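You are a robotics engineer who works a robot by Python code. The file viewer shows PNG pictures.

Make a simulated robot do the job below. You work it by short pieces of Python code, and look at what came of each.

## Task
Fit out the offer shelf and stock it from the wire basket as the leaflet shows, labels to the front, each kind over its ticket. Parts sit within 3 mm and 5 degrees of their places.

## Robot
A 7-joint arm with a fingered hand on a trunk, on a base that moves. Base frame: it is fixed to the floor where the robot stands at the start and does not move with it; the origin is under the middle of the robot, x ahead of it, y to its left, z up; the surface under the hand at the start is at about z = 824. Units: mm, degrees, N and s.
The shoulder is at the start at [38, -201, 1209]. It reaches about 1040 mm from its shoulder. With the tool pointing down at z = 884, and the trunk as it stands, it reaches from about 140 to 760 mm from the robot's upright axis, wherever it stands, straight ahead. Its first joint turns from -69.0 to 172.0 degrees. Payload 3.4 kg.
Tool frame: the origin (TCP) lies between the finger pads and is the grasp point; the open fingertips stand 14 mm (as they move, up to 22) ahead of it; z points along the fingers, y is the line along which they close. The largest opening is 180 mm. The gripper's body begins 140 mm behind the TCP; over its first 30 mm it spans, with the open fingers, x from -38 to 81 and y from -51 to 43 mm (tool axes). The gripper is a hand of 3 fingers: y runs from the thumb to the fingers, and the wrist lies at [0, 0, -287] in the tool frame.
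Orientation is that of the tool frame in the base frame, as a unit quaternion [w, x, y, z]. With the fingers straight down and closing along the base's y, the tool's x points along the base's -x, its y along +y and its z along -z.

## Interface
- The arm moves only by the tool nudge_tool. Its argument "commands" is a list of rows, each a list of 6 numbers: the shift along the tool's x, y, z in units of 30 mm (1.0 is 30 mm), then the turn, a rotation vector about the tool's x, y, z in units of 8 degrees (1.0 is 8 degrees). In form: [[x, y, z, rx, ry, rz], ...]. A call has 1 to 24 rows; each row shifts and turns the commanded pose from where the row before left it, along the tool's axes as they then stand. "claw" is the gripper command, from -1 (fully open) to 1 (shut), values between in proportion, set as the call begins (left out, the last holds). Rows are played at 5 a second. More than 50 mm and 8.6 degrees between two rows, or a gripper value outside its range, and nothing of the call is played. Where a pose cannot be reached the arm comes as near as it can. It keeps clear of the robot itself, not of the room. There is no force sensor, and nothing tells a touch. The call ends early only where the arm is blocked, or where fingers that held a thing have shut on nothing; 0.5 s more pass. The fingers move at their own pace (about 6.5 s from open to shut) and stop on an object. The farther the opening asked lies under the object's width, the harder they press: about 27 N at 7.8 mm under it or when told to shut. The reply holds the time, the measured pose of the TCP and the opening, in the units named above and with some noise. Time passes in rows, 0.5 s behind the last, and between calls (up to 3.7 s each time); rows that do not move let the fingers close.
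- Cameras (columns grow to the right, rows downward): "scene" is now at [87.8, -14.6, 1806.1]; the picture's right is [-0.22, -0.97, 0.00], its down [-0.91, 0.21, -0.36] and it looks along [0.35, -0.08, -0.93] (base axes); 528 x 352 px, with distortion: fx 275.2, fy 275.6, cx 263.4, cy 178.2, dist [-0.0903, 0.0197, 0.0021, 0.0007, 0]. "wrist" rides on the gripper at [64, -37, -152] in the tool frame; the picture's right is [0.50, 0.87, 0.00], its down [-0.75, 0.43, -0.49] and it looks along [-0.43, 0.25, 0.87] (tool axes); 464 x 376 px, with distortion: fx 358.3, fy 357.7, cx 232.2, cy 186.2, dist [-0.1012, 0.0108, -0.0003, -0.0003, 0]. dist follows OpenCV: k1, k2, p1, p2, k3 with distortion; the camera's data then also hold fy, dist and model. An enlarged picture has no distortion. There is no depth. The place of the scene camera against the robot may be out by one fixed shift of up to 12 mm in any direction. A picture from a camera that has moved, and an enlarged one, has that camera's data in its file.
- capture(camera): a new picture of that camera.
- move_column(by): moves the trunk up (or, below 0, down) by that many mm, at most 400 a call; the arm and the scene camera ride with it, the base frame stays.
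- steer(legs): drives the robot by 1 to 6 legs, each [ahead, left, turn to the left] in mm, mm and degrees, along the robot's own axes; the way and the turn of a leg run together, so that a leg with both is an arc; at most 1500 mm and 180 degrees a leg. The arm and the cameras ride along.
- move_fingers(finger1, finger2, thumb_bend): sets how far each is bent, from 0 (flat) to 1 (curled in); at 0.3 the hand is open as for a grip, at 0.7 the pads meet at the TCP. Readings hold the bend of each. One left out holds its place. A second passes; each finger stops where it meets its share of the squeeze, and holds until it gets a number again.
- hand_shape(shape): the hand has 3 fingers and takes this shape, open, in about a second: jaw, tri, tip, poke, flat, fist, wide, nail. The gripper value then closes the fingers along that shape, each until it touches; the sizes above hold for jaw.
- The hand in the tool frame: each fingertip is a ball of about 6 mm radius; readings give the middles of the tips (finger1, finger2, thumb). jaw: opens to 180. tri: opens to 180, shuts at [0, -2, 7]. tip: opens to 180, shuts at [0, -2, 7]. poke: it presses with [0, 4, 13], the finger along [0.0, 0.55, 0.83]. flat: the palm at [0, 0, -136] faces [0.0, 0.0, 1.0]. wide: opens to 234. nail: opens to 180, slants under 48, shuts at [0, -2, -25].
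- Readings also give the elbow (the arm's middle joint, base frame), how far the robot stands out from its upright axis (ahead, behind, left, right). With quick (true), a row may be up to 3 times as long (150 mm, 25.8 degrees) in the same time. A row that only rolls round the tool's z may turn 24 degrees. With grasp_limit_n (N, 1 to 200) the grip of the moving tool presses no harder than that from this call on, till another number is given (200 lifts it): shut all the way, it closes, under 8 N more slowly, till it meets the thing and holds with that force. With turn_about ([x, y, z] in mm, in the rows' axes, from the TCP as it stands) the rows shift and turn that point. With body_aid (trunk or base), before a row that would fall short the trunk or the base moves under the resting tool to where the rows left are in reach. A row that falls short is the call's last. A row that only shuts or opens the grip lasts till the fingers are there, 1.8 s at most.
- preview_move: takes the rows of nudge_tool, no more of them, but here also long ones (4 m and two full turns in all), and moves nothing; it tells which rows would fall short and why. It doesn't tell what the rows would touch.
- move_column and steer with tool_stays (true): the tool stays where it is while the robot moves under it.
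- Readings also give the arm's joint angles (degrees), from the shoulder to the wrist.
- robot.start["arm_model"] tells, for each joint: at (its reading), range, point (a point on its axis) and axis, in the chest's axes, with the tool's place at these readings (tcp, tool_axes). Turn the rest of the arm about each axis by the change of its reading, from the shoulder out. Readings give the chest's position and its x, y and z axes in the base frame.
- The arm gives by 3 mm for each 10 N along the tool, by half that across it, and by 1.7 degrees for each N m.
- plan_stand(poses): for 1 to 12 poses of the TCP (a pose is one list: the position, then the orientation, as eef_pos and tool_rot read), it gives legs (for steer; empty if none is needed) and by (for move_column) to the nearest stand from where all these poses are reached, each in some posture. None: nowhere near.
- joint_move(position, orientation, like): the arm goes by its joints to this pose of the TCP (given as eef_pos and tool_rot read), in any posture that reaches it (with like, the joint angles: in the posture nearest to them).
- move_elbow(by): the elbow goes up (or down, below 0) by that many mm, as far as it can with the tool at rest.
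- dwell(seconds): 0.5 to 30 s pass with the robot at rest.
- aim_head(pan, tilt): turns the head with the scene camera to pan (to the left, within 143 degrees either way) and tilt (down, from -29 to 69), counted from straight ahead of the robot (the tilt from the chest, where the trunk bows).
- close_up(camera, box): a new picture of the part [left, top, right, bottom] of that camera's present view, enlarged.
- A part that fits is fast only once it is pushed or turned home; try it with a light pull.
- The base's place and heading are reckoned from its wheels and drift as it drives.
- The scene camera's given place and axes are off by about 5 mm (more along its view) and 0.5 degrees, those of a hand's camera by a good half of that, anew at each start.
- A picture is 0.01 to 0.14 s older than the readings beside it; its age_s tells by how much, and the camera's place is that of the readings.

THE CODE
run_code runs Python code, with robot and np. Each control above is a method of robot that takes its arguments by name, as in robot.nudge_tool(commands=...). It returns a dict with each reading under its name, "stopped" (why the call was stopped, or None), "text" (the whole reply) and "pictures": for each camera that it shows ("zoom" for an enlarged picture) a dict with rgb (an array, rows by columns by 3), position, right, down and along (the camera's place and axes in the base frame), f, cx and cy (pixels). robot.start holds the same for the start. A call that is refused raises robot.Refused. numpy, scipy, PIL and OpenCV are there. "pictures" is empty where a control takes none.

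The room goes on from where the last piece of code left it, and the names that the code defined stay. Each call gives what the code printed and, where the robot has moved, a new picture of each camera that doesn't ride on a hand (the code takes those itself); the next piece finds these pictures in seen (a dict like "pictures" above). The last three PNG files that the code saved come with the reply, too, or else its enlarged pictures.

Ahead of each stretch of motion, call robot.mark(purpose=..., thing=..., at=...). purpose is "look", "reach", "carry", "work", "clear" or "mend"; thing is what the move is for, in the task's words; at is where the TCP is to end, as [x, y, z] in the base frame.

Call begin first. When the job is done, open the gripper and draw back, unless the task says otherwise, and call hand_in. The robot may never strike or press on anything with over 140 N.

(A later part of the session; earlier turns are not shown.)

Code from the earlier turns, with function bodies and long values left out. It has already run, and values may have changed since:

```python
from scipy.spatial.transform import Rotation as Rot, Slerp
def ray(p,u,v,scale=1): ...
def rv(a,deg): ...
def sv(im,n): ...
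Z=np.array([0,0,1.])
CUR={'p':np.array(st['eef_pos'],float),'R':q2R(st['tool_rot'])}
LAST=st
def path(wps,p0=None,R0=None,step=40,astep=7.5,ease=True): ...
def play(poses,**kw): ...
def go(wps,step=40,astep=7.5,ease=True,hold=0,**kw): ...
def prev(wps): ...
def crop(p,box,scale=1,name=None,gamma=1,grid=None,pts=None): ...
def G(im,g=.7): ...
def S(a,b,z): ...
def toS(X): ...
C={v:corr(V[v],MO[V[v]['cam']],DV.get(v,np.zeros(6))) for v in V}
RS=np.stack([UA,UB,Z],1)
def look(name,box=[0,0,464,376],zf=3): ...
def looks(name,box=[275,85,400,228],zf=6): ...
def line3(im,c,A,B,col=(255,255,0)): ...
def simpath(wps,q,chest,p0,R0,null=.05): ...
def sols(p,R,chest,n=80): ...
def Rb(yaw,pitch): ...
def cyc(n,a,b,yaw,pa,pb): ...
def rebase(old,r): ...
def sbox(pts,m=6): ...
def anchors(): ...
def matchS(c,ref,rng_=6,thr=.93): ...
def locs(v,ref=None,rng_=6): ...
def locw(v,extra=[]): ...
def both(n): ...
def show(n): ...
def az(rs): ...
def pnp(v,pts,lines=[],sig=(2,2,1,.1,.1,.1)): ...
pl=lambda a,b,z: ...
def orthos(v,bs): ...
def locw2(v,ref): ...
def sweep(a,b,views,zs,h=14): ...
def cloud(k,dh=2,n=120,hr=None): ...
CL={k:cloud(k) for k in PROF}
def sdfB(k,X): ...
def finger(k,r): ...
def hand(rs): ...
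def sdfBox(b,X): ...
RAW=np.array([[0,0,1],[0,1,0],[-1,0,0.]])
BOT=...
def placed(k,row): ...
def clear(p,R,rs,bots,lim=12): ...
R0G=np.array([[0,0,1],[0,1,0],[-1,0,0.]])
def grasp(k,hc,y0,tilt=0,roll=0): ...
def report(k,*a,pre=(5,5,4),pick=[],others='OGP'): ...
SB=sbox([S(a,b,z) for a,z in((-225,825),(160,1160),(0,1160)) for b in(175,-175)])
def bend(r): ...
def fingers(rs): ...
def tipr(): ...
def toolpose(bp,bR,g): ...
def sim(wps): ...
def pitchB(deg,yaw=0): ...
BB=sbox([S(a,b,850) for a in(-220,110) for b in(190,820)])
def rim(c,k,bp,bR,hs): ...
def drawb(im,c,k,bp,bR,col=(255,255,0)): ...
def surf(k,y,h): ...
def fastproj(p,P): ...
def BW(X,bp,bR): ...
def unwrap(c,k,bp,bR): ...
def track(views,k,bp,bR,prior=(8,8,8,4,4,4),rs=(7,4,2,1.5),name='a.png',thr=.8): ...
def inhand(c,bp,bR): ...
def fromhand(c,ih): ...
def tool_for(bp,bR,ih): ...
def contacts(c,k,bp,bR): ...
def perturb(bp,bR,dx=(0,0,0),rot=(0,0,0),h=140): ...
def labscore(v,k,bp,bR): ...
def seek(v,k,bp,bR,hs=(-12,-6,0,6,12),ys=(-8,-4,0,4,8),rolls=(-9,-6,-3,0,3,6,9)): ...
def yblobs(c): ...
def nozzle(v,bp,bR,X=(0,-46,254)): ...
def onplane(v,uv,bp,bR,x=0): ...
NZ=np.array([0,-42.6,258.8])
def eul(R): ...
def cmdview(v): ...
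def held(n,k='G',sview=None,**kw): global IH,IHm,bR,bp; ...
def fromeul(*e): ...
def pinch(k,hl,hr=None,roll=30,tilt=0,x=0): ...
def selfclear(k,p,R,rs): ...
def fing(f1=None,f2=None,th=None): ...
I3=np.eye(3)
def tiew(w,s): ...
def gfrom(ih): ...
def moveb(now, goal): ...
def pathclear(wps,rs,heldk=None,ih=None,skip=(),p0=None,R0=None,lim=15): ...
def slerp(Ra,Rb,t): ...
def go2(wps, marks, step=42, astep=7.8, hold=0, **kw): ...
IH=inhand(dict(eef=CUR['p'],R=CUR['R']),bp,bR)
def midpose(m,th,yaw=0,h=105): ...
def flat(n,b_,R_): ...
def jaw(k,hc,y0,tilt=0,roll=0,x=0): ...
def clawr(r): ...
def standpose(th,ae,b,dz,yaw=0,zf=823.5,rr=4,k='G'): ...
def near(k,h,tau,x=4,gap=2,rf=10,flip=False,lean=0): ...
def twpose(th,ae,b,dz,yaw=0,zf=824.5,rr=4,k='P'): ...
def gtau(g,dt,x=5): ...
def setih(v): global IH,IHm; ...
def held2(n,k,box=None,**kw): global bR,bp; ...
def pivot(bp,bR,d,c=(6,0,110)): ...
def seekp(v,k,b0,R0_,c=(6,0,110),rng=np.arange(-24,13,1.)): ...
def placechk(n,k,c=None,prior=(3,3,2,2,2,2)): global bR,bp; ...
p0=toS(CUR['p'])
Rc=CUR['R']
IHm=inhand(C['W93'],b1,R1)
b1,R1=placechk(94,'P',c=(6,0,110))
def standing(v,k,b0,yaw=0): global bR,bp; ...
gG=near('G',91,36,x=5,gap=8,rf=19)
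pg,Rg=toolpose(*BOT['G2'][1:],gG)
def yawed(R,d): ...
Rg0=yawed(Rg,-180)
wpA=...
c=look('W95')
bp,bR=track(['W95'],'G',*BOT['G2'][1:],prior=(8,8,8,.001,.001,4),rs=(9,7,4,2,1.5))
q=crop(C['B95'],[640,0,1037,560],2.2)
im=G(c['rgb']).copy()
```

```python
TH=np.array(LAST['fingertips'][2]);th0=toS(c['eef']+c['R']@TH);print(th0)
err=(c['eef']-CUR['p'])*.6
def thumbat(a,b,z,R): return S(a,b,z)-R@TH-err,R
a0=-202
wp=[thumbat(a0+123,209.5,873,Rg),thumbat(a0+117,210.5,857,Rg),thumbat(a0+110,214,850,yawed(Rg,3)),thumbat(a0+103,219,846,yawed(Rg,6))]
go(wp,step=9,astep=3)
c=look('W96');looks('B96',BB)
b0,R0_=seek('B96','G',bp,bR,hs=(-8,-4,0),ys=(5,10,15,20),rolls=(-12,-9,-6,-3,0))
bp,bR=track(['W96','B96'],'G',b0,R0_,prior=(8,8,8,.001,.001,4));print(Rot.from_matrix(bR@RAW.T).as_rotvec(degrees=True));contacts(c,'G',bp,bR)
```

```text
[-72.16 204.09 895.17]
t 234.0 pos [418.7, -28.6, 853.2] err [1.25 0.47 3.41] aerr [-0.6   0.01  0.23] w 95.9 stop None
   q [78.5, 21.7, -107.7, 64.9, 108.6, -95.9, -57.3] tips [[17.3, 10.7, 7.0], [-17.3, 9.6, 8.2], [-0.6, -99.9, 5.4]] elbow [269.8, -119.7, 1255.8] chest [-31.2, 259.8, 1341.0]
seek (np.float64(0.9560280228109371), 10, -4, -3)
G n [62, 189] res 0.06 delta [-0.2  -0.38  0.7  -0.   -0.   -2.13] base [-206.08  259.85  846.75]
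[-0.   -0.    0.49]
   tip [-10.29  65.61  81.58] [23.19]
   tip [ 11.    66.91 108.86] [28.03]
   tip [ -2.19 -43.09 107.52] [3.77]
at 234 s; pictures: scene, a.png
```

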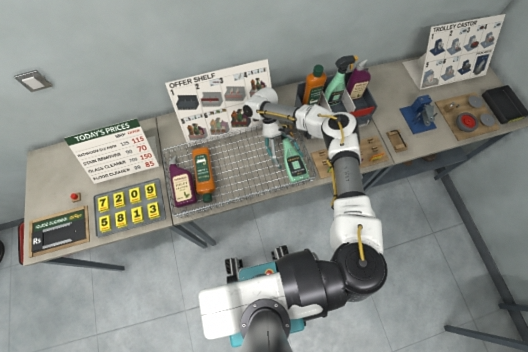

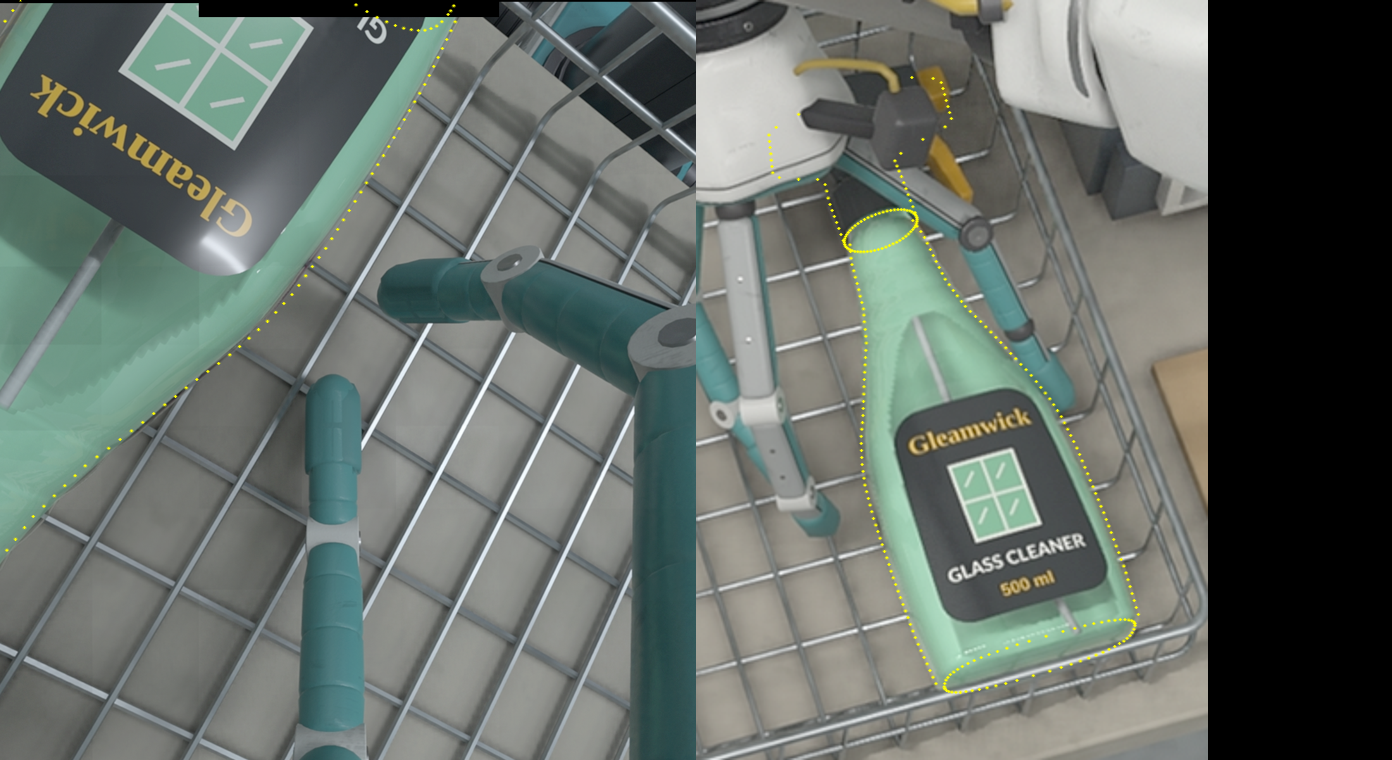

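```python
flat('G2',bp,bR);_,b_,R_=BOT['G2']
err=(c['eef']-CUR['p'])*.75
tg=b_+R_@[4,-46.3,90.5];print(tg)
go([thumbat(*tg,yawed(Rg,.7))],step=7,astep=3)
c=look('W97')
bp,bR=track(['W97'],'G',b_,R_,prior=(8,8,8,.001,.001,4));print(Rot.from_matrix(bR@RAW.T).as_rotvec(degrees=True));contacts(c,'G',bp,bR)
```

```text
G2 [-206.08  259.85  846.75] 0.4863691717778861
[-115.19  214.32  842.75]
t 235.1 pos [410.5, -28.1, 846.9] err [0.54 2.75 1.57] aerr [-0.28 -0.13  0.24] w 95.8 stop None
   q [77.8, 24.0, -106.7, 66.2, 109.8, -94.2, -53.7] tips [[17.3, 10.7, 7.0], [-17.4, 9.5, 6.9], [0.3, -99.2, 5.5]] elbow [262.8, -133.9, 1251.4] chest [-31.3, 259.7, 1341.0]
G n [69] res 0.07 delta [-2.61  3.15  0.03 -0.   -0.   -1.14] base [-208.69  264.8   846.78]
[-0.   -0.   -0.66]
   tip [-4.63 62.84 76.42] [19.62]
   tip [ 15.64  62.28 104.61] [23.91]
   tip [  3.72 -46.68  93.84] [4.8]
at 235 s; pictures: scene, a.png
```

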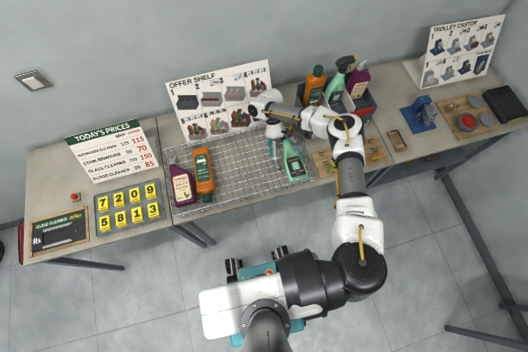

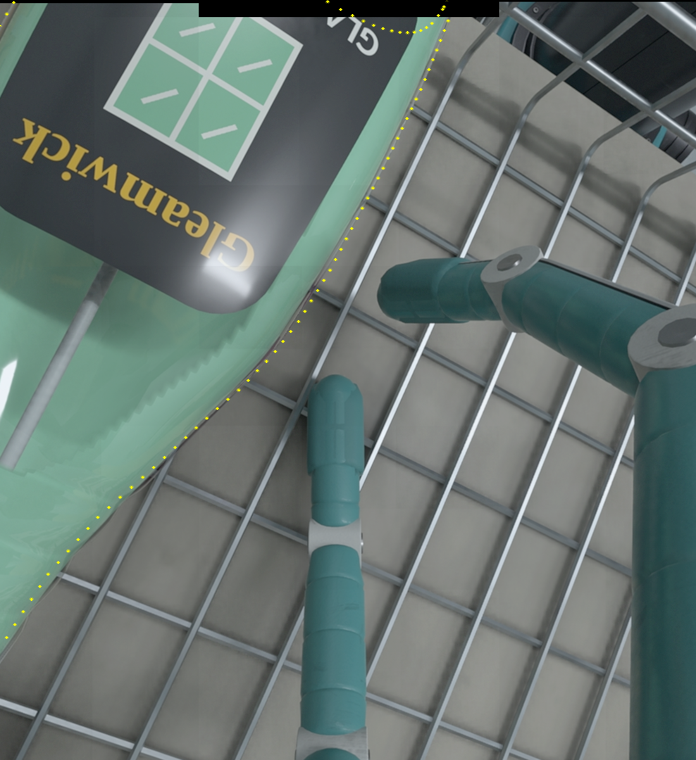

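```python
fing(f1=6,f2=6,th=72)
if tipr()[2]>87: fing(th=70)
c=look('W98');looks('B98',BB)
b0,R0_=seek('B98','G',bp,bR,hs=(-4,0,4),ys=(5,10,15,20),rolls=(-6,-3,0,3,6))
bp,bR=track(['W98'],'G',b0,R0_);print(Rot.from_matrix(bR@RAW.T).as_rotvec(degrees=True));contacts(c,'G',bp,bR)
```

```text
t 237.0 pos [410.7, -30.4, 844.2] err [ 0.74  0.45 -1.13] aerr [-0.31 -0.13  0.13] w 80.6 stop None
   q [77.6, 23.9, -106.7, 65.9, 109.8, -94.2, -53.9] tips [[6.3, 3.3, 7.2], [-5.8, 3.3, 7.7], [-0.7, -92.1, 6.2]] elbow [262.9, -133.1, 1250.0] chest [-31.4, 259.6, 1341.0]
   r [ 7.11  6.67 92.1 ]
t 238.9 pos [412.7, -30.5, 844.1] err [ 2.74  0.35 -1.23] aerr [-0.2  -0.13  0.09] w 72.2 stop None
   q [77.6, 24.0, -106.7, 65.7, 109.8, -94.2, -54.0] tips [[4.8, 3.5, 7.4], [-7.6, 3.4, 6.7], [-0.3, -83.2, 7.6]] elbow [260.4, -136.1, 1251.7] chest [-31.2, 259.9, 1341.0]
   r [ 5.91  8.28 83.2 ]
seek (np.float64(0.8905088415966543), 10, 0, 0)
G n [78] res 0.06 delta [-0.57  1.22 -0.73  0.52 -0.55  3.  ] base [-209.08  271.32  845.16]
[ 0.52 -0.55  2.34]
   tip [ 5.26 42.58 90.54] [1.]
   tip [ 12.07  42.09 100.92] [3.52]
   tip [  7.46 -44.23  91.9 ] [2.68]
at 239 s; pictures: scene, a.png
```

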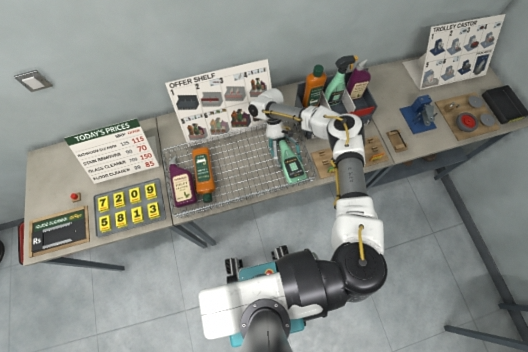

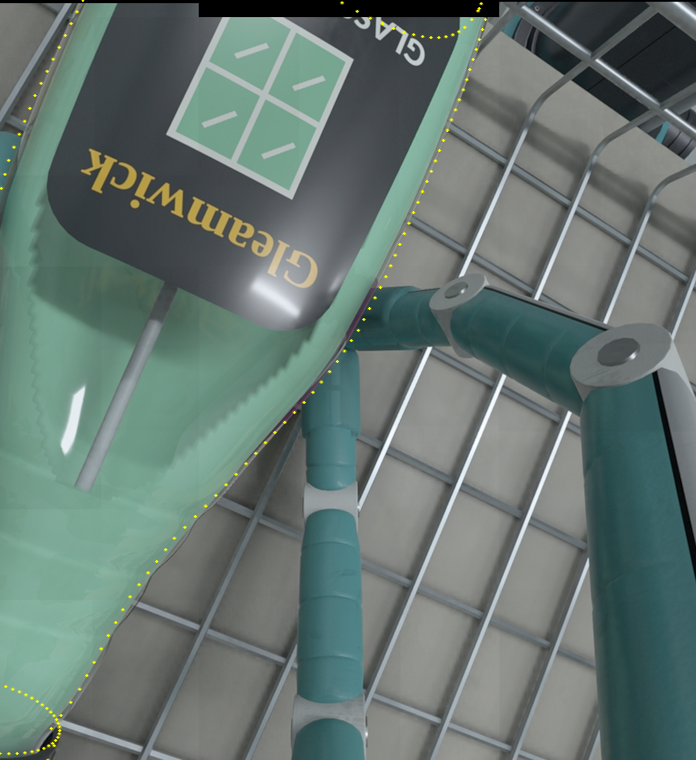

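```python
setih('W98')
plan=[(82,-200,273,1,2.3),(70,-180,275,.5,2),(55,-150,276,0,1.5),(40,-120,275,0,1),(26,-95,274,1,0),(13,-75,273,6,0),(4,-62,272,24,0)]
wps=[tool_for(*standpose(*a,k='G',zf=822),IH) for a in plan]
wp2=[tool_for(np.array(x,float),I3,IH) for x in [(-70,262,895),(-50,215,945),(-10,110,968),(30,25,968),(46,1,958)]]
pathclear(wps+wp2,[7,7,83],'G',IH,skip=['G2'],lim=25);sim(wps+wp2)
robot.mark(purpose='carry',thing='glass cleaner bottle',at=tool_for(*placed('G','f')[1:],IH)[0].round(0).tolist())
go(wps[:3],step=16,astep=6)
held2(99,'G',noz=0,prior=(3,3,3,3,3,3))
```

```text
52 steps {'floor': (14.4, 100, 0), 'b-rimF': (6.0, 0, 0), 'b-rimB': (22.2, 0, 1), 'b-floor': (-0.3, 0, 0), 'b-wallL': (21.4, 0, 37), 'b-divL': (9.4, 0, 50), 'b-divR': (13.4, 0, 51), 'b-G1': (17.7, 0, 51)}
0          [  81.   30. -107.   78.  106.  -88.  -48.] err 0.0 worst 0.0 elbow [-257.  150. 1274.]
1          [  85.   37. -109.   94.   98.  -79.  -39.] err 0.0 worst 0.0 elbow [-281.  107. 1300.]
2          [  88.   45. -111.  109.   82.  -69.  -28.] err 0.0 worst 0.0 elbow [-314.   66. 1316.]
3          [  87.   52. -114.  121.   60.  -63.  -15.] err 0.0 worst 0.0 elbow [-349.   34. 1312.]
4          [  82.   57. -116.  128.   35.  -62.   -2.] err 0.0 worst 0.0 elbow [-381.   13. 1292.]
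5          [  74.   61. -117.  130.    9.  -62.    8.] err 0.0 worst 0.0 elbow [-409.    1. 1266.]
6          [  70.   62. -118.  131.   -6.  -63.   14.] err 0.0 worst 0.0 elbow [-426.   -5. 1254.]
7          [  72.   66. -117.  135.   -8.  -64.   13.] err 0.0 worst 0.0 elbow [-445.  -17. 1269.]
8          [  79.   74. -114.  136.    2.  -57.    5.] err 0.0 worst 0.0 elbow [-485.  -36. 1301.]
9          [  85.   83. -113.  126.   14.  -40.   -8.] err 0.0 worst 0.0 elbow [-536.  -48. 1320.]
10         [  88.   83. -112.  114.   26.  -29.  -20.] err 0.0 worst 0.0 elbow [-537.  -48. 1325.]
11         [  88.   81. -113.  108.   28.  -25.  -22.] err 0.0 worst 0.0 elbow [-526.  -47. 1323.]
t 241.0 pos [442.9, -33.9, 895.8] err [ 1.33 -0.72  0.62] aerr [-0.04 -0.13  0.08] w 72.2 stop None
   q [87.4, 45.3, -110.2, 109.4, 81.5, -70.2, -27.4] tips [[4.8, 3.3, 7.1], [-7.8, 2.9, 5.9], [-0.2, -84.1, 6.3]] elbow [173.7, -246.1, 1313.9] chest [-31.3, 258.6, 1341.1]
G n [91, 177] res 0.10 delta [-0.4  -0.65 -0.45 -0.21 -0.22  0.81] base [-162.81  273.46  840.96]
  eul [ 2.22 54.75 -0.19] rel [-0.79 -0.22  0.29] lowest 823.7 r [ 5.81  8.2  84.1 ]
   tip [ 5.12 42.97 91.89] [1.21]
   tip [ 11.67  41.99 102.68] [3.58]
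   tip [  6.   -44.56  92.53] [2.76]
at 241 s; pictures: scene, a.png
```

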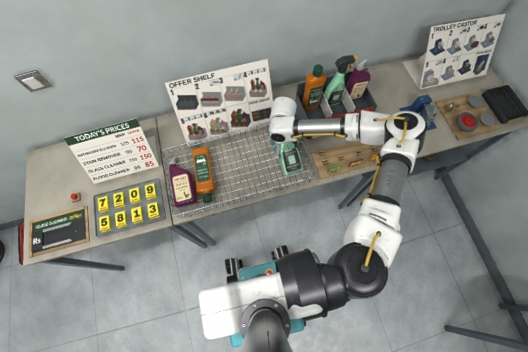

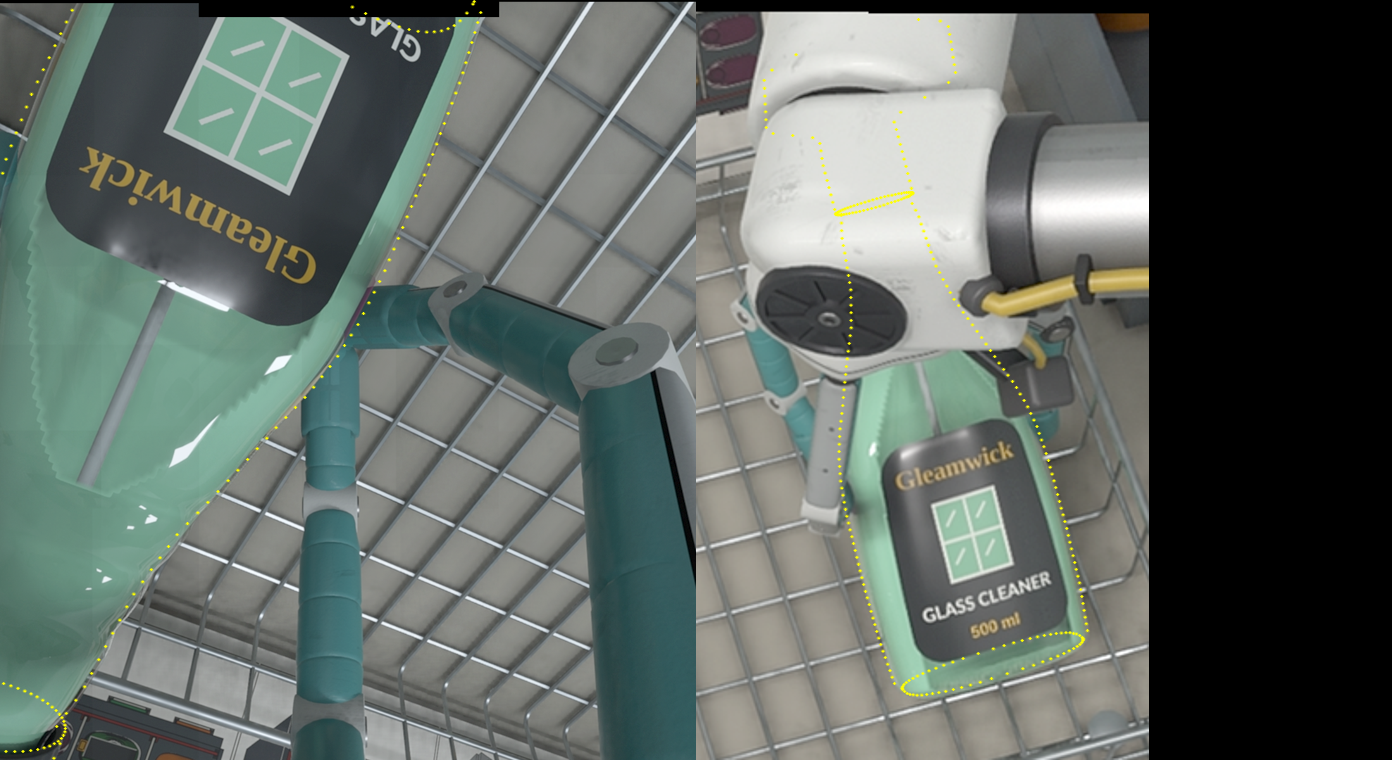

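```python
setih('W99')
wps=[tool_for(*standpose(*a,k='G',zf=822.3),IH) for a in plan[3:]]
go(wps,step=16,astep=6.5,hold=1)
held2(100,'G',noz=0,prior=(3,3,3,3,3,3))
```

```text
t 243.6 pos [455.2, -40.2, 947.4] err [ 1.27 -0.16  2.06] aerr [-0.09 -0.07 -0.22] w 61.3 stop None
   q [68.1, 62.4, -115.1, 131.0, -5.1, -64.3, 13.6] tips [[5.7, 4.1, 6.4], [-5.8, 3.6, 8.0], [-0.3, -72.2, 7.9]] elbow [52.4, -293.8, 1252.9] chest [-34.4, 259.4, 1340.1]
G n [0, 0] res -1.00 delta [0. 0. 0. 0. 0. 0.] base [-78.94 271.43 847.08]
  eul [-0.18  4.04 -0.03] rel [0. 0. 0.] lowest 845.7 r [ 6.99  6.82 72.2 ]
   tip [ 4.03 43.81 91.62] [1.79]
   tip [12.17 42.81 99.85] [4.11]
   tip [  7.54 -32.66  92.18] [-8.24]
at 244 s; pictures: scene, a.png
```

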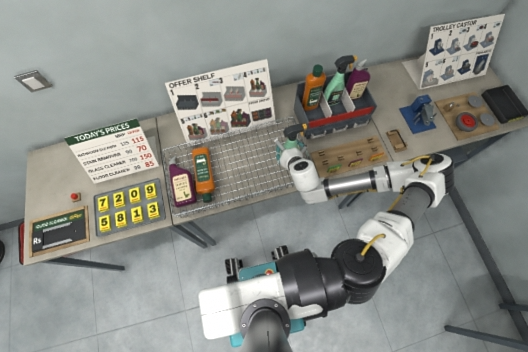

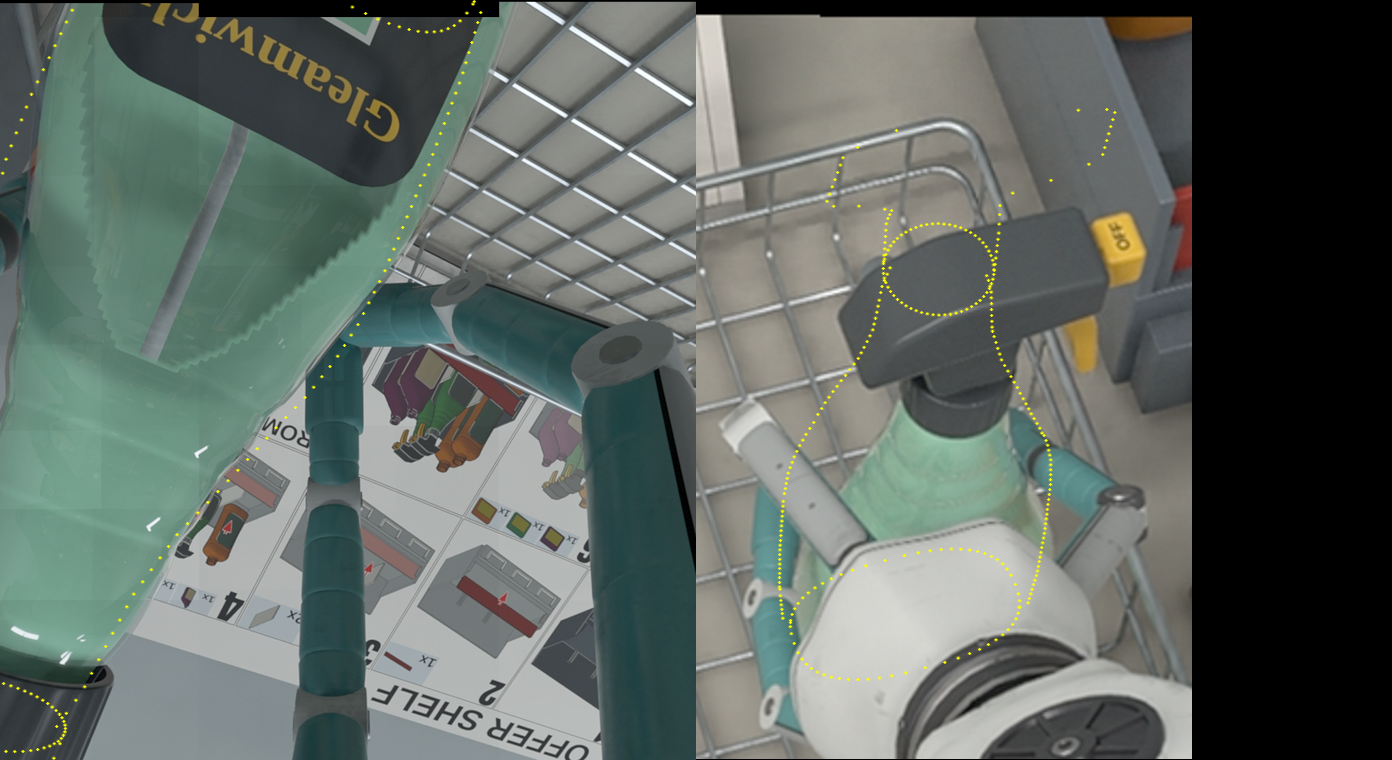

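```python
b0,R0_=np.array([-81,274,823.5]),I3
uv=nozzle('B100',b0,R0_,NZ);kp=[('B100',NZ,uv)]
o,d=ray(C['B100'],*uv);X=toS(o+d*(823.5+258.8-o[2])/d[2]);print(X)
best=max((labscore('W100','G',X-fromeul(y,p,r)@NZ,fromeul(y,p,r)),y,p,r) for y in range(-9,10,3) for p in np.arange(-4.5,5,1.5) for r in range(-2,3,1));print(best)
R0_=fromeul(*best[1:]);b0=X-R0_@NZ
bp,bR=track(['W100','B100'],'G',b0,R0_,kp=kp,prior=(4,4,2,2,2,4));print(eul(bR),(CL['G']@bR.T+bp)[:,2].min());contacts(C['W100'],'G',bp,bR)
```

```text
nozzle B100 d 10.2 area 207 [926.6  115.17]
[ -92.21  230.22 1082.3 ]
(np.float64(0.8849909936663329), -3, np.float64(1.5), 0)
G n [20, 0] res 0.01 delta [ 1.84  2.15  0.35  0.8  -2.38  6.91] base [-91.25 276.47 823.92]
[ 3.91 -0.89  0.78] 823.2907848235301
   tip [ 27.28  38.67 113.32] [13.33]
   tip [ 36.01  37.16 120.85] [21.11]
   tip [ 25.37 -37.85 114.74] [11.59]
at 244 s; pictures: a.png
```

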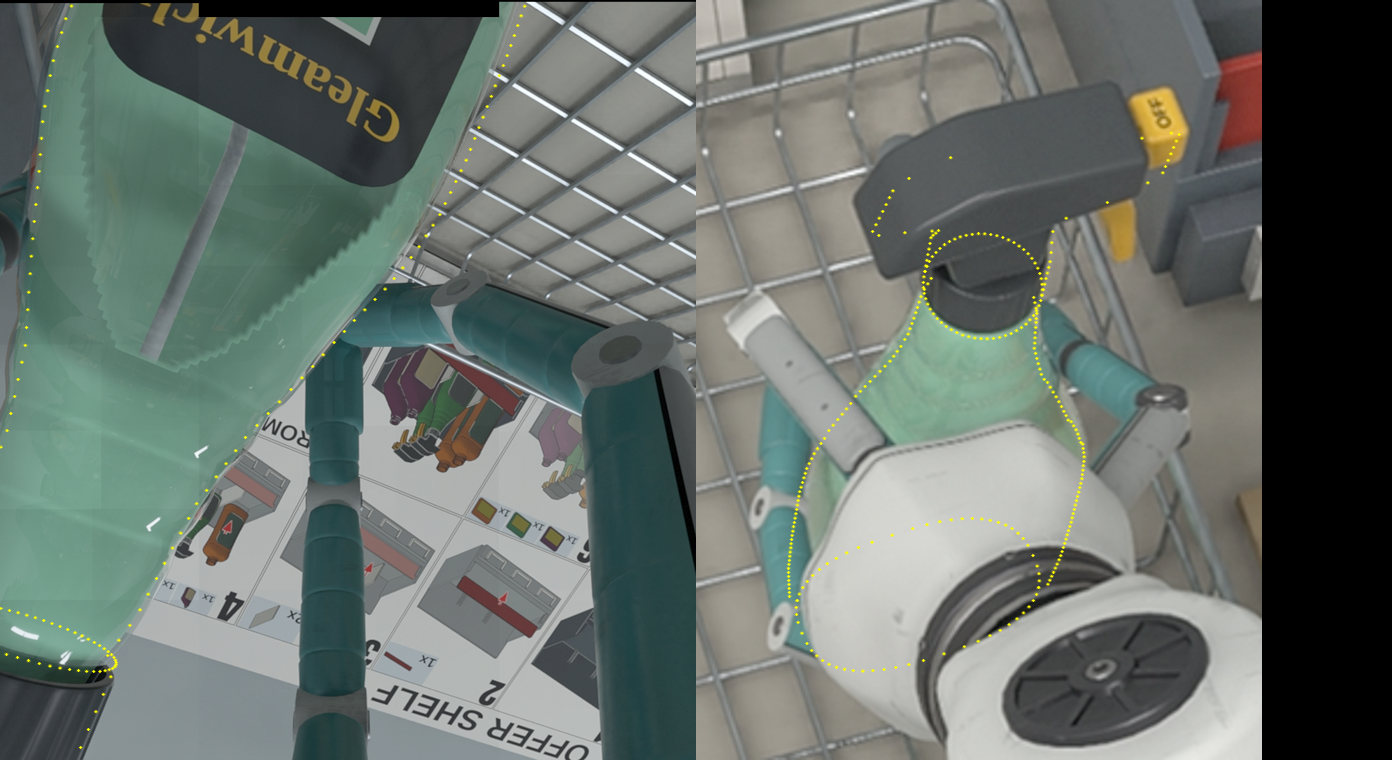

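```python
bpu=np.array([-92.3,275.3,823.7]);bRu=rv(Z,3)
Rr=rv([0,1,0],42)@R0G;g=(np.array([1,40.5,88.])-Rr@[0,0,7.3],Rr)
pn=bRu.T@(toS(C['W100']['eef'])-bpu);Rn=bRu.T@RS.T@C['W100']['R'];print(pn,Rot.from_matrix(Rn@R0G.T).as_rotvec(degrees=True))
mid=(pn+[-5,6.5,-3],slerp(Rn,Rr,.5))
print([selfclear('G',p,R,[20,20,97])[:3] for p,R in path([mid,g],pn,Rn,step=6,astep=4,ease=False)])
err=(C['W100']['eef']-CUR['p'])*.6
wp=[(p-err,R) for p,R in(toolpose(bpu,bRu,mid),toolpose(bpu,bRu,g))]
robot.mark(purpose='mend',thing='glass cleaner bottle',at=wp[-1][0].round(0).tolist())
fing(f1=20,f2=20,th=97)
go(wp,step=12,astep=4)
c=look('W101');looks('B101',BB);kp=[('B101',NZ,nozzle('B101',bpu,bRu,NZ))]
bp,bR=track(['W101','B101'],'G',bpu,bRu,kp=kp,prior=(6,6,2,.01,.01,6));print(eul(bR));contacts(c,'G',bp,bR)
```

```text
[ 24.57  34.27 122.79] [ 3.84 40.64 -3.26]
[[4.9, 24.9, 11.5], [5.6, 23.3, 9.1], [4.1, 19.6, 8.5], [3.0, 16.2, 7.4], [2.3, 13.0, 6.4], [1.8, 10.0, 5.6], [1.8, 7.5, 5.1], [2.5, 5.3, 5.0]]
t 245.0 pos [454.4, -39.5, 947.2] err [0.47 0.54 1.86] aerr [ 0.01 -0.08 -0.17] w 93.6 stop None
   q [68.1, 62.3, -115.1, 131.0, -5.1, -64.2, 13.7] tips [[18.5, 10.2, 6.2], [-18.7, 11.0, 6.5], [0.1, -95.0, 7.2]] elbow [50.8, -293.9, 1251.3] chest [-34.2, 259.7, 1340.1]
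   r [21.12 21.69 95.  ]
t 246.9 pos [426.7, -30.5, 915.9] err [1.  0.6 0. ] aerr [-0.22 -0.19 -0.1 ] w 95.9 stop None
   q [65.9, 62.9, -119.0, 130.7, -10.7, -62.8, 12.5] tips [[18.5, 10.2, 6.2], [-18.7, 11.0, 6.5], [-0.1, -97.9, 6.5]] elbow [44.6, -293.4, 1244.8] chest [-34.4, 259.8, 1339.7]
  nozzle B101 d 2.6 area 209 [925.47 115.07]
G n [123, 52] res 0.26 delta [-2.18  0.25  0.89  0.   -0.   -2.  ] base [-94.48 275.56 824.59]
[ 1. -0.  0.]
   tip [-11.47  50.53  73.26] [8.71]
   tip [ 13.51  52.26 100.79] [13.22]
   tip [  4.64 -57.04  87.36] [14.51]
at 247 s; pictures: scene, a.png
```

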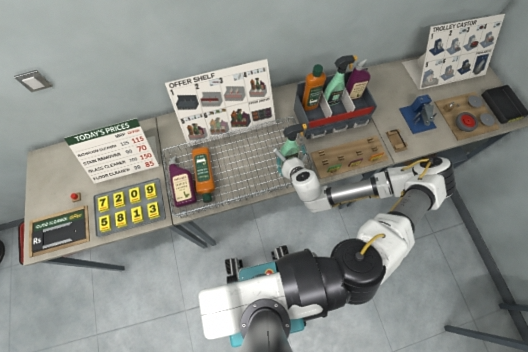

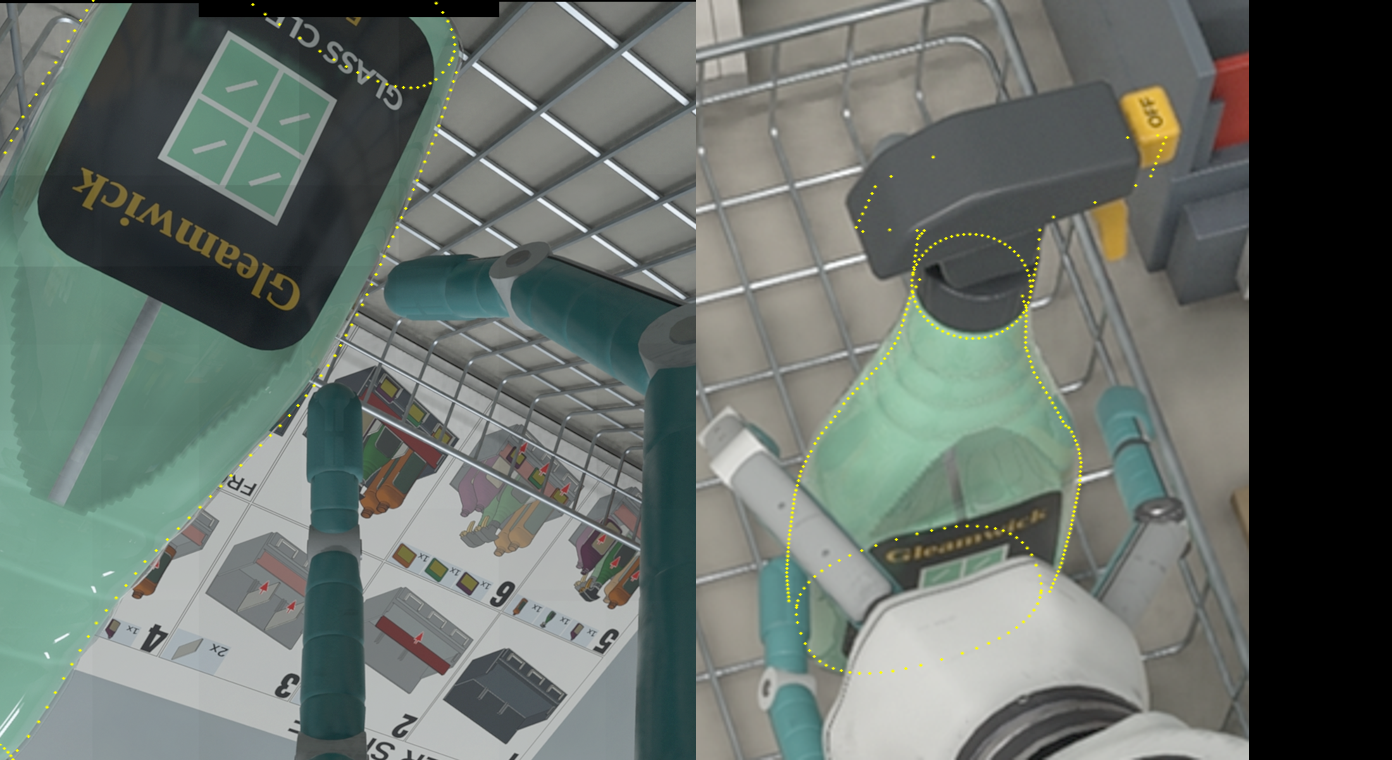

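```python
b1,R1=track(['W101'],'G',bp,bR,prior=(6,6,6,.01,.01,6));print(eul(R1));contacts(c,'G',b1,R1)
b2,R2=track(['B101'],'G',bp,bR,kp=kp,prior=(6,6,.001,.001,.001,6),name=None);print(eul(R2));contacts(c,'G',b2,R2)
print(toS(c['eef']),toS(CUR['p']),toS(np.array(LAST['eef_pos'])))
```

```text
G n [125] res 0.09 delta [ 1.72  0.82 -0.82 -0.   -0.    1.55] base [-92.76 276.37 823.77]
[ 2.56 -0.    0.  ]
   tip [-11.84  50.09  74.08] [8.39]
   tip [ 13.17  51.13 101.61] [12.24]
   tip [  1.35 -57.89  88.18] [15.32]
G n [53] res 0.17 delta [ 0.04 -0.43  0.    0.    0.    0.04] base [-94.43 275.13 824.59]
[ 1.04 -0.    0.  ]
   tip [-11.47  50.97  73.26] [9.13]
   tip [ 13.51  52.67 100.79] [13.6]
   tip [  4.57 -56.62  87.36] [14.09]
[-98.63 316.15 915.82] [-98.89 315.67 915.9 ] [-97.99 316.41 915.9 ]
at 247 s; pictures: a.png
```

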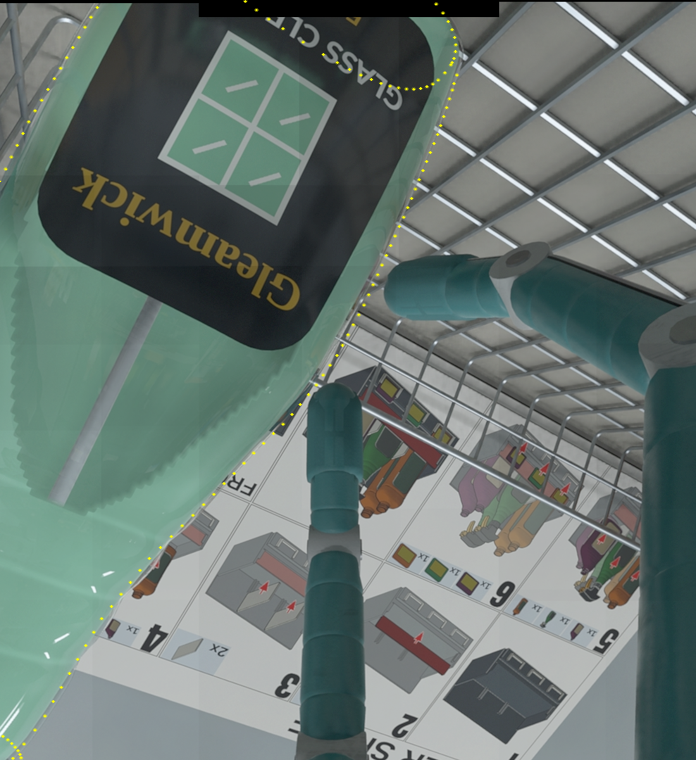

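```python
bp,bR=b1,R1;setih('W101')
fing(f1=6,f2=6,th=72)
if tipr()[2]>84.5: fing(th=70)
def held3(n,k,prior=(5,5,5,4,4,4)):
    global bp,bR
    w='W%d'%n;c=look(w);b0,R0_=fromhand(c,IHm)
    if labscore(w,k,b0,R0_)<.45: b0,R0_=seek(w,k,b0,R0_)
    bp,bR=track([w],k,b0,R0_,prior=prior);print('  eul',eul(bR),'lowest %.1f'%(CL[k]@bR.T+bp)[:,2].min(),'r',tipr());contacts(c,k,bp,bR)
held3(102,'G')
```

```text
t 248.3 pos [428.2, -30.5, 917.3] err [2.5 0.6 1.4] aerr [-0.01 -0.2  -0.  ] w 72.1 stop None
   q [65.9, 62.8, -118.9, 130.6, -10.6, -62.7, 12.6] tips [[6.6, 8.0, 7.8], [-6.9, 7.9, 8.0], [0.3, -78.4, 6.2]] elbow [44.6, -293.4, 1244.8] chest [-34.2, 259.4, 1339.7]
   r [ 9.72  9.93 78.4 ]
G n [133] res 0.07 delta [-0.5   4.64  0.54 -0.28 -0.47 -1.77] base [-91.36 281.1  825.04]
  eul [ 0.82 -0.43 -0.1 ] lowest 824.9 r [ 9.72  9.93 78.4 ]
   tip [-3.82 43.25 81.63] [0.72]
   tip [ 5.4  43.47 91.48] [1.76]
   tip [  2.35 -42.99  87.25] [0.89]
at 248 s; pictures: scene, a.png
```

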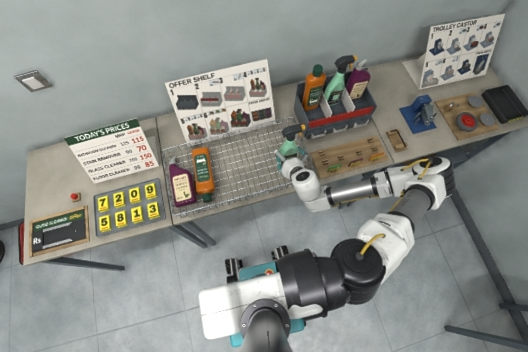

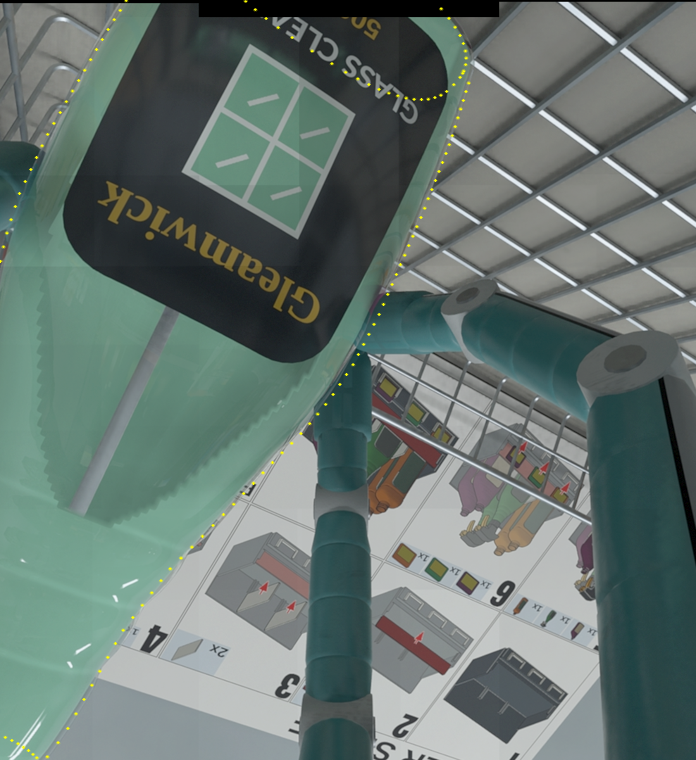

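```python
setih('W102')
robot.mark(purpose='carry',thing='glass cleaner bottle',at=tool_for(*placed('G','f')[1:],IH)[0].round(0).tolist())
go([tool_for(bp+[2,-1,16],I3,IH)],step=7,hold=2)
held3(103,'G')
gp,gR=gfrom(inhand(C['W103'],bp,bR));print(clear(gp+placed('G','f')[1],gR,tipr(),{n:BOT[n] for n in('G1','O2','P2')},lim=25))
```

```text
t 249.6 pos [429.2, -31.3, 931.6] err [ 0.52  1.32 -0.41] aerr [-0.12 -0.15  0.2 ] w 71.6 stop None
   q [67.5, 63.4, -118.1, 132.7, -7.6, -63.8, 11.0] tips [[6.3, 3.8, 7.9], [-8.3, 3.1, 8.1], [0.5, -81.7, 5.2]] elbow [44.8, -296.0, 1252.0] chest [-33.4, 258.2, 1340.9]
G n [128] res 0.07 delta [-0.34 -2.64 -0.42 -0.91 -1.13 -0.84] base [-89.42 276.98 839.17]
  eul [-0.49 -1.13 -0.92] lowest 838.4 r [ 7.36  8.74 81.7 ]
   tip [-3.8  41.77 82.93] [-1.56]
   tip [ 6.39 41.4  93.4 ] [-0.85]
   tip [  2.55 -43.61  87.45] [1.19]
[(5.4, 'divL', 2), (9.2, 'divR', 200)]
at 250 s; pictures: scene, a.png
```

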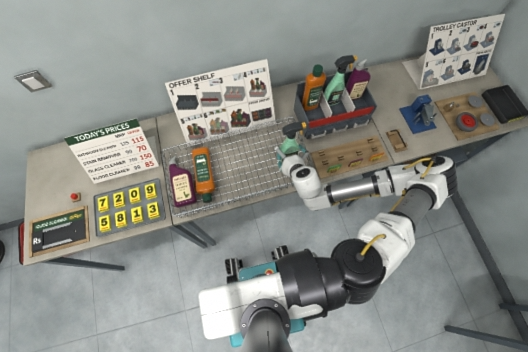

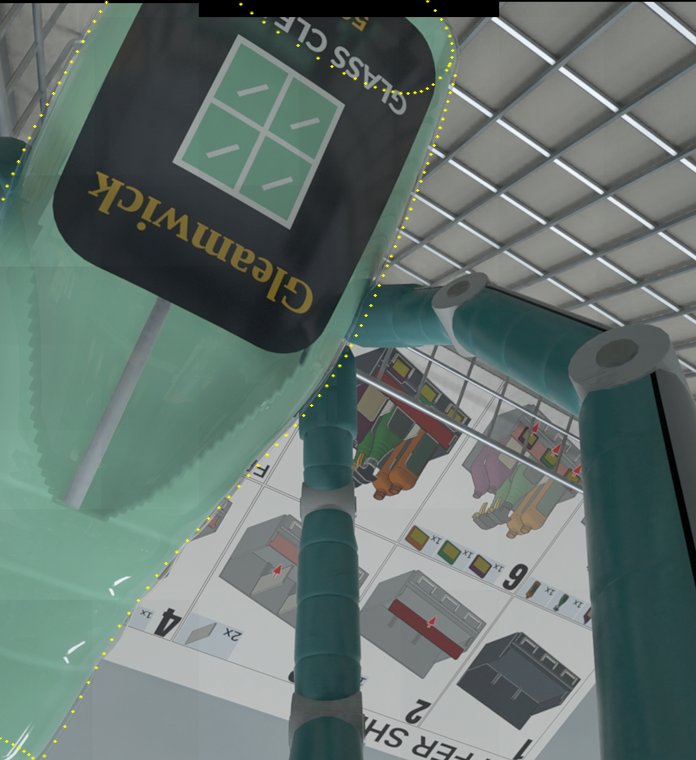

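```python
setih('W103')
wp2=[tool_for(np.array(x,float),I3,IH) for x in [(-86,274,868),(-75,258,910),(-52,205,950),(-12,110,970),(26,28,969),(40,6,965),(45,1,957)]]
pathclear(wp2,[7,7,82],'G',IH,skip=['G2'],lim=25)
go(wp2,step=28,hold=1)
def placechk(n,k,c=None,prior=(3,3,2,2,2,2),wn=False):
    global bp,bR
    s,w='S%d'%n,'W%d'%n
    looks(s,SB);look(w);locs(s);tiew(w,s);b0,R0_=fromhand(C[w],IHm);print('pred',b0,eul(R0_))
    if c is not None: b0,R0_=seekp(w,k,b0,R0_,c,np.arange(-10,8,.5))
    sv(G(C[s]['rgb']),'b.png')
    b1,R1=track([w],k,b0,R0_,name=None,prior=prior,rs=(5,2,1.5));print('  wrist eul',eul(R1))
    kp=[(s,NZ,nozzle(s,b1,R1,NZ))] if k=='G' else []
    bp,bR=track([w,s],k,b1,R1,kp=kp,prior=prior,rs=(4,2,1.5));print('  both eul',eul(bR));contacts(C[w],k,bp,bR);return b1,R1
b1,R1=placechk(104,'G',c=(2,0,88))
```

```text
32 steps {'b-wallL': (24.9, 0, 17), 'b-divL': (13.7, 0, 29), 'b-divR': (12.8, 0, 31), 'b-G1': (18.6, 0, 31)}
t 253.8 pos [522.4, -326.7, 1050.6] err [1.02 0.73 0.05] aerr [-0.27 -0.15 -0.04] w 71.6 stop None
   q [91.7, 80.5, -110.7, 109.3, 50.3, -31.8, -43.7] tips [[6.3, 3.8, 7.9], [-8.1, 2.4, 8.3], [0.5, -81.7, 5.2]] elbow [-47.8, -322.3, 1330.4] chest [-34.2, 256.2, 1341.1]
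loc S104 11 shift px [-0.79  2.55] res 0.08269126271014215
  tie [ 1.86 -0.69  0.33]
pred [ 47.48  -0.74 958.24] [-0.08 -0.02 -0.33]
pivot (np.float64(0.9361251487813074), np.float64(-0.5))
G n [128] res 0.07 delta [-0.03 -0.44  0.21  0.07  0.03 -0.22] base [ 48.18  -1.07 958.43]
  wrist eul [-0.3  -0.5  -0.26]
  nozzle S104 d 4.5 area 204 [488.62 157.11]
G n [128, 63] res 0.15 delta [-2.07 -0.52  1.33  0.08 -0.67 -0.8 ] base [ 47.15  -1.47 959.78]
  both eul [-1.11 -1.16 -0.17]
   tip [-2.63 42.68 81.34] [-0.77]
   tip [ 7.83 41.82 91.31] [0.9]
   tip [  5.35 -42.57  85.94] [0.6]
at 254 s; pictures: scene, b.png, a.png
```

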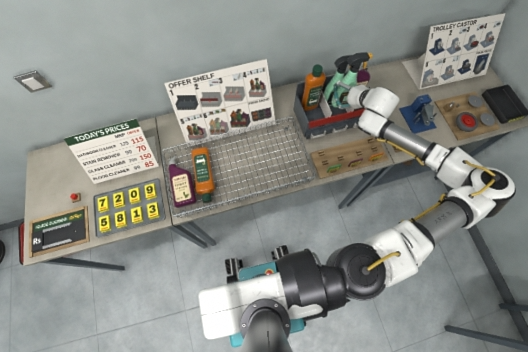

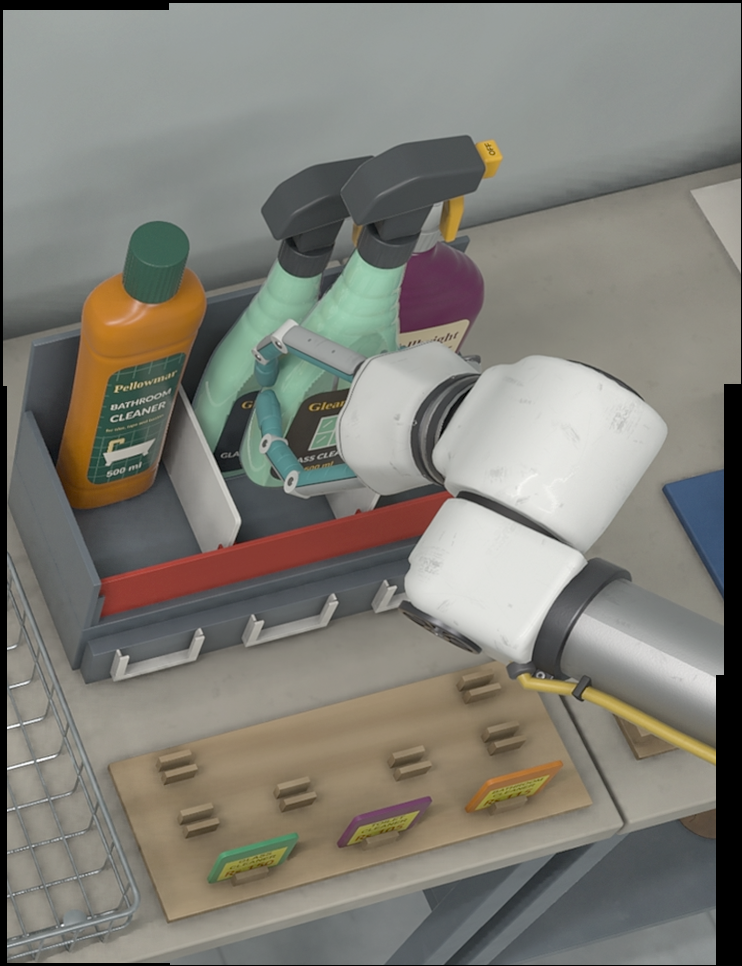

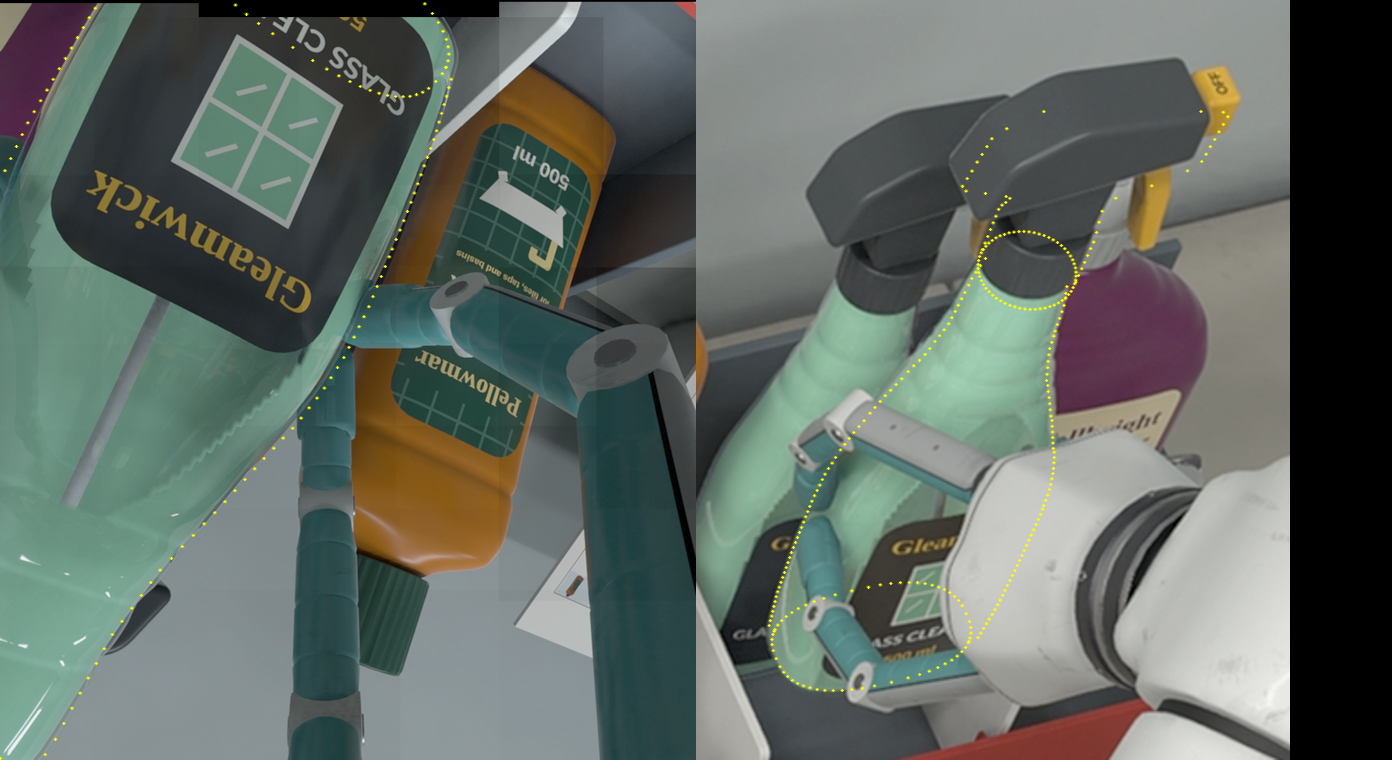

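```python
IHm=inhand(C['W104'],b1,R1)
now=(np.array([47.2,-1.3,959.]),fromeul(-.4,0,-.2))
wp=[moveb(now,(np.array([48,0,z]),I3)) for z in(946,890,880.3)]
ps=path(wp[:2],step=22)+path(wp[2:],*wp[1],step=5,ease=False)
play(ps)
b1,R1=placechk(105,'G',c=(2,0,88))
```

```text
t 255.6 pos [523.0, -326.3, 973.7] err [0.95 0.29 1.72] aerr [ 0.08 -0.05  0.04] w 71.6 stop None
   q [80.4, 77.3, -110.3, 102.9, 36.8, -22.4, -32.7] tips [[6.3, 3.8, 7.9], [-8.1, 2.4, 8.3], [0.5, -81.7, 5.2]] elbow [-28.1, -317.8, 1309.9] chest [-34.1, 256.0, 1341.1]
loc S105 12 shift px [-1.02  2.54] res 0.06611664739227763
  tie [ 1.85 -0.96  0.15]
pred [ 48.73   0.06 881.06] [ 0.1  -0.37  0.21]
pivot (np.float64(0.8479119570846874), np.float64(0.5))
G n [117] res 0.07 delta [-0.28 -0.22  0.21  0.01 -0.95 -0.47] base [ 49.18  -0.16 881.3 ]
  wrist eul [-0.37 -0.82  0.23]
  nozzle S105 d 4.2 area 199 [443.68 256.02]
G n [115, 53] res 0.16 delta [-2.2  -0.52  1.43  0.15 -0.64 -0.67] base [ 47.99  -0.47 882.75]
  both eul [-1.05 -1.46  0.38]
   tip [-2.56 42.86 80.97] [-1.05]
   tip [ 7.98 42.08 90.86] [1.14]
   tip [  5.95 -42.33  85.61] [-0.39]
at 256 s; pictures: scene, b.png, a.png
```

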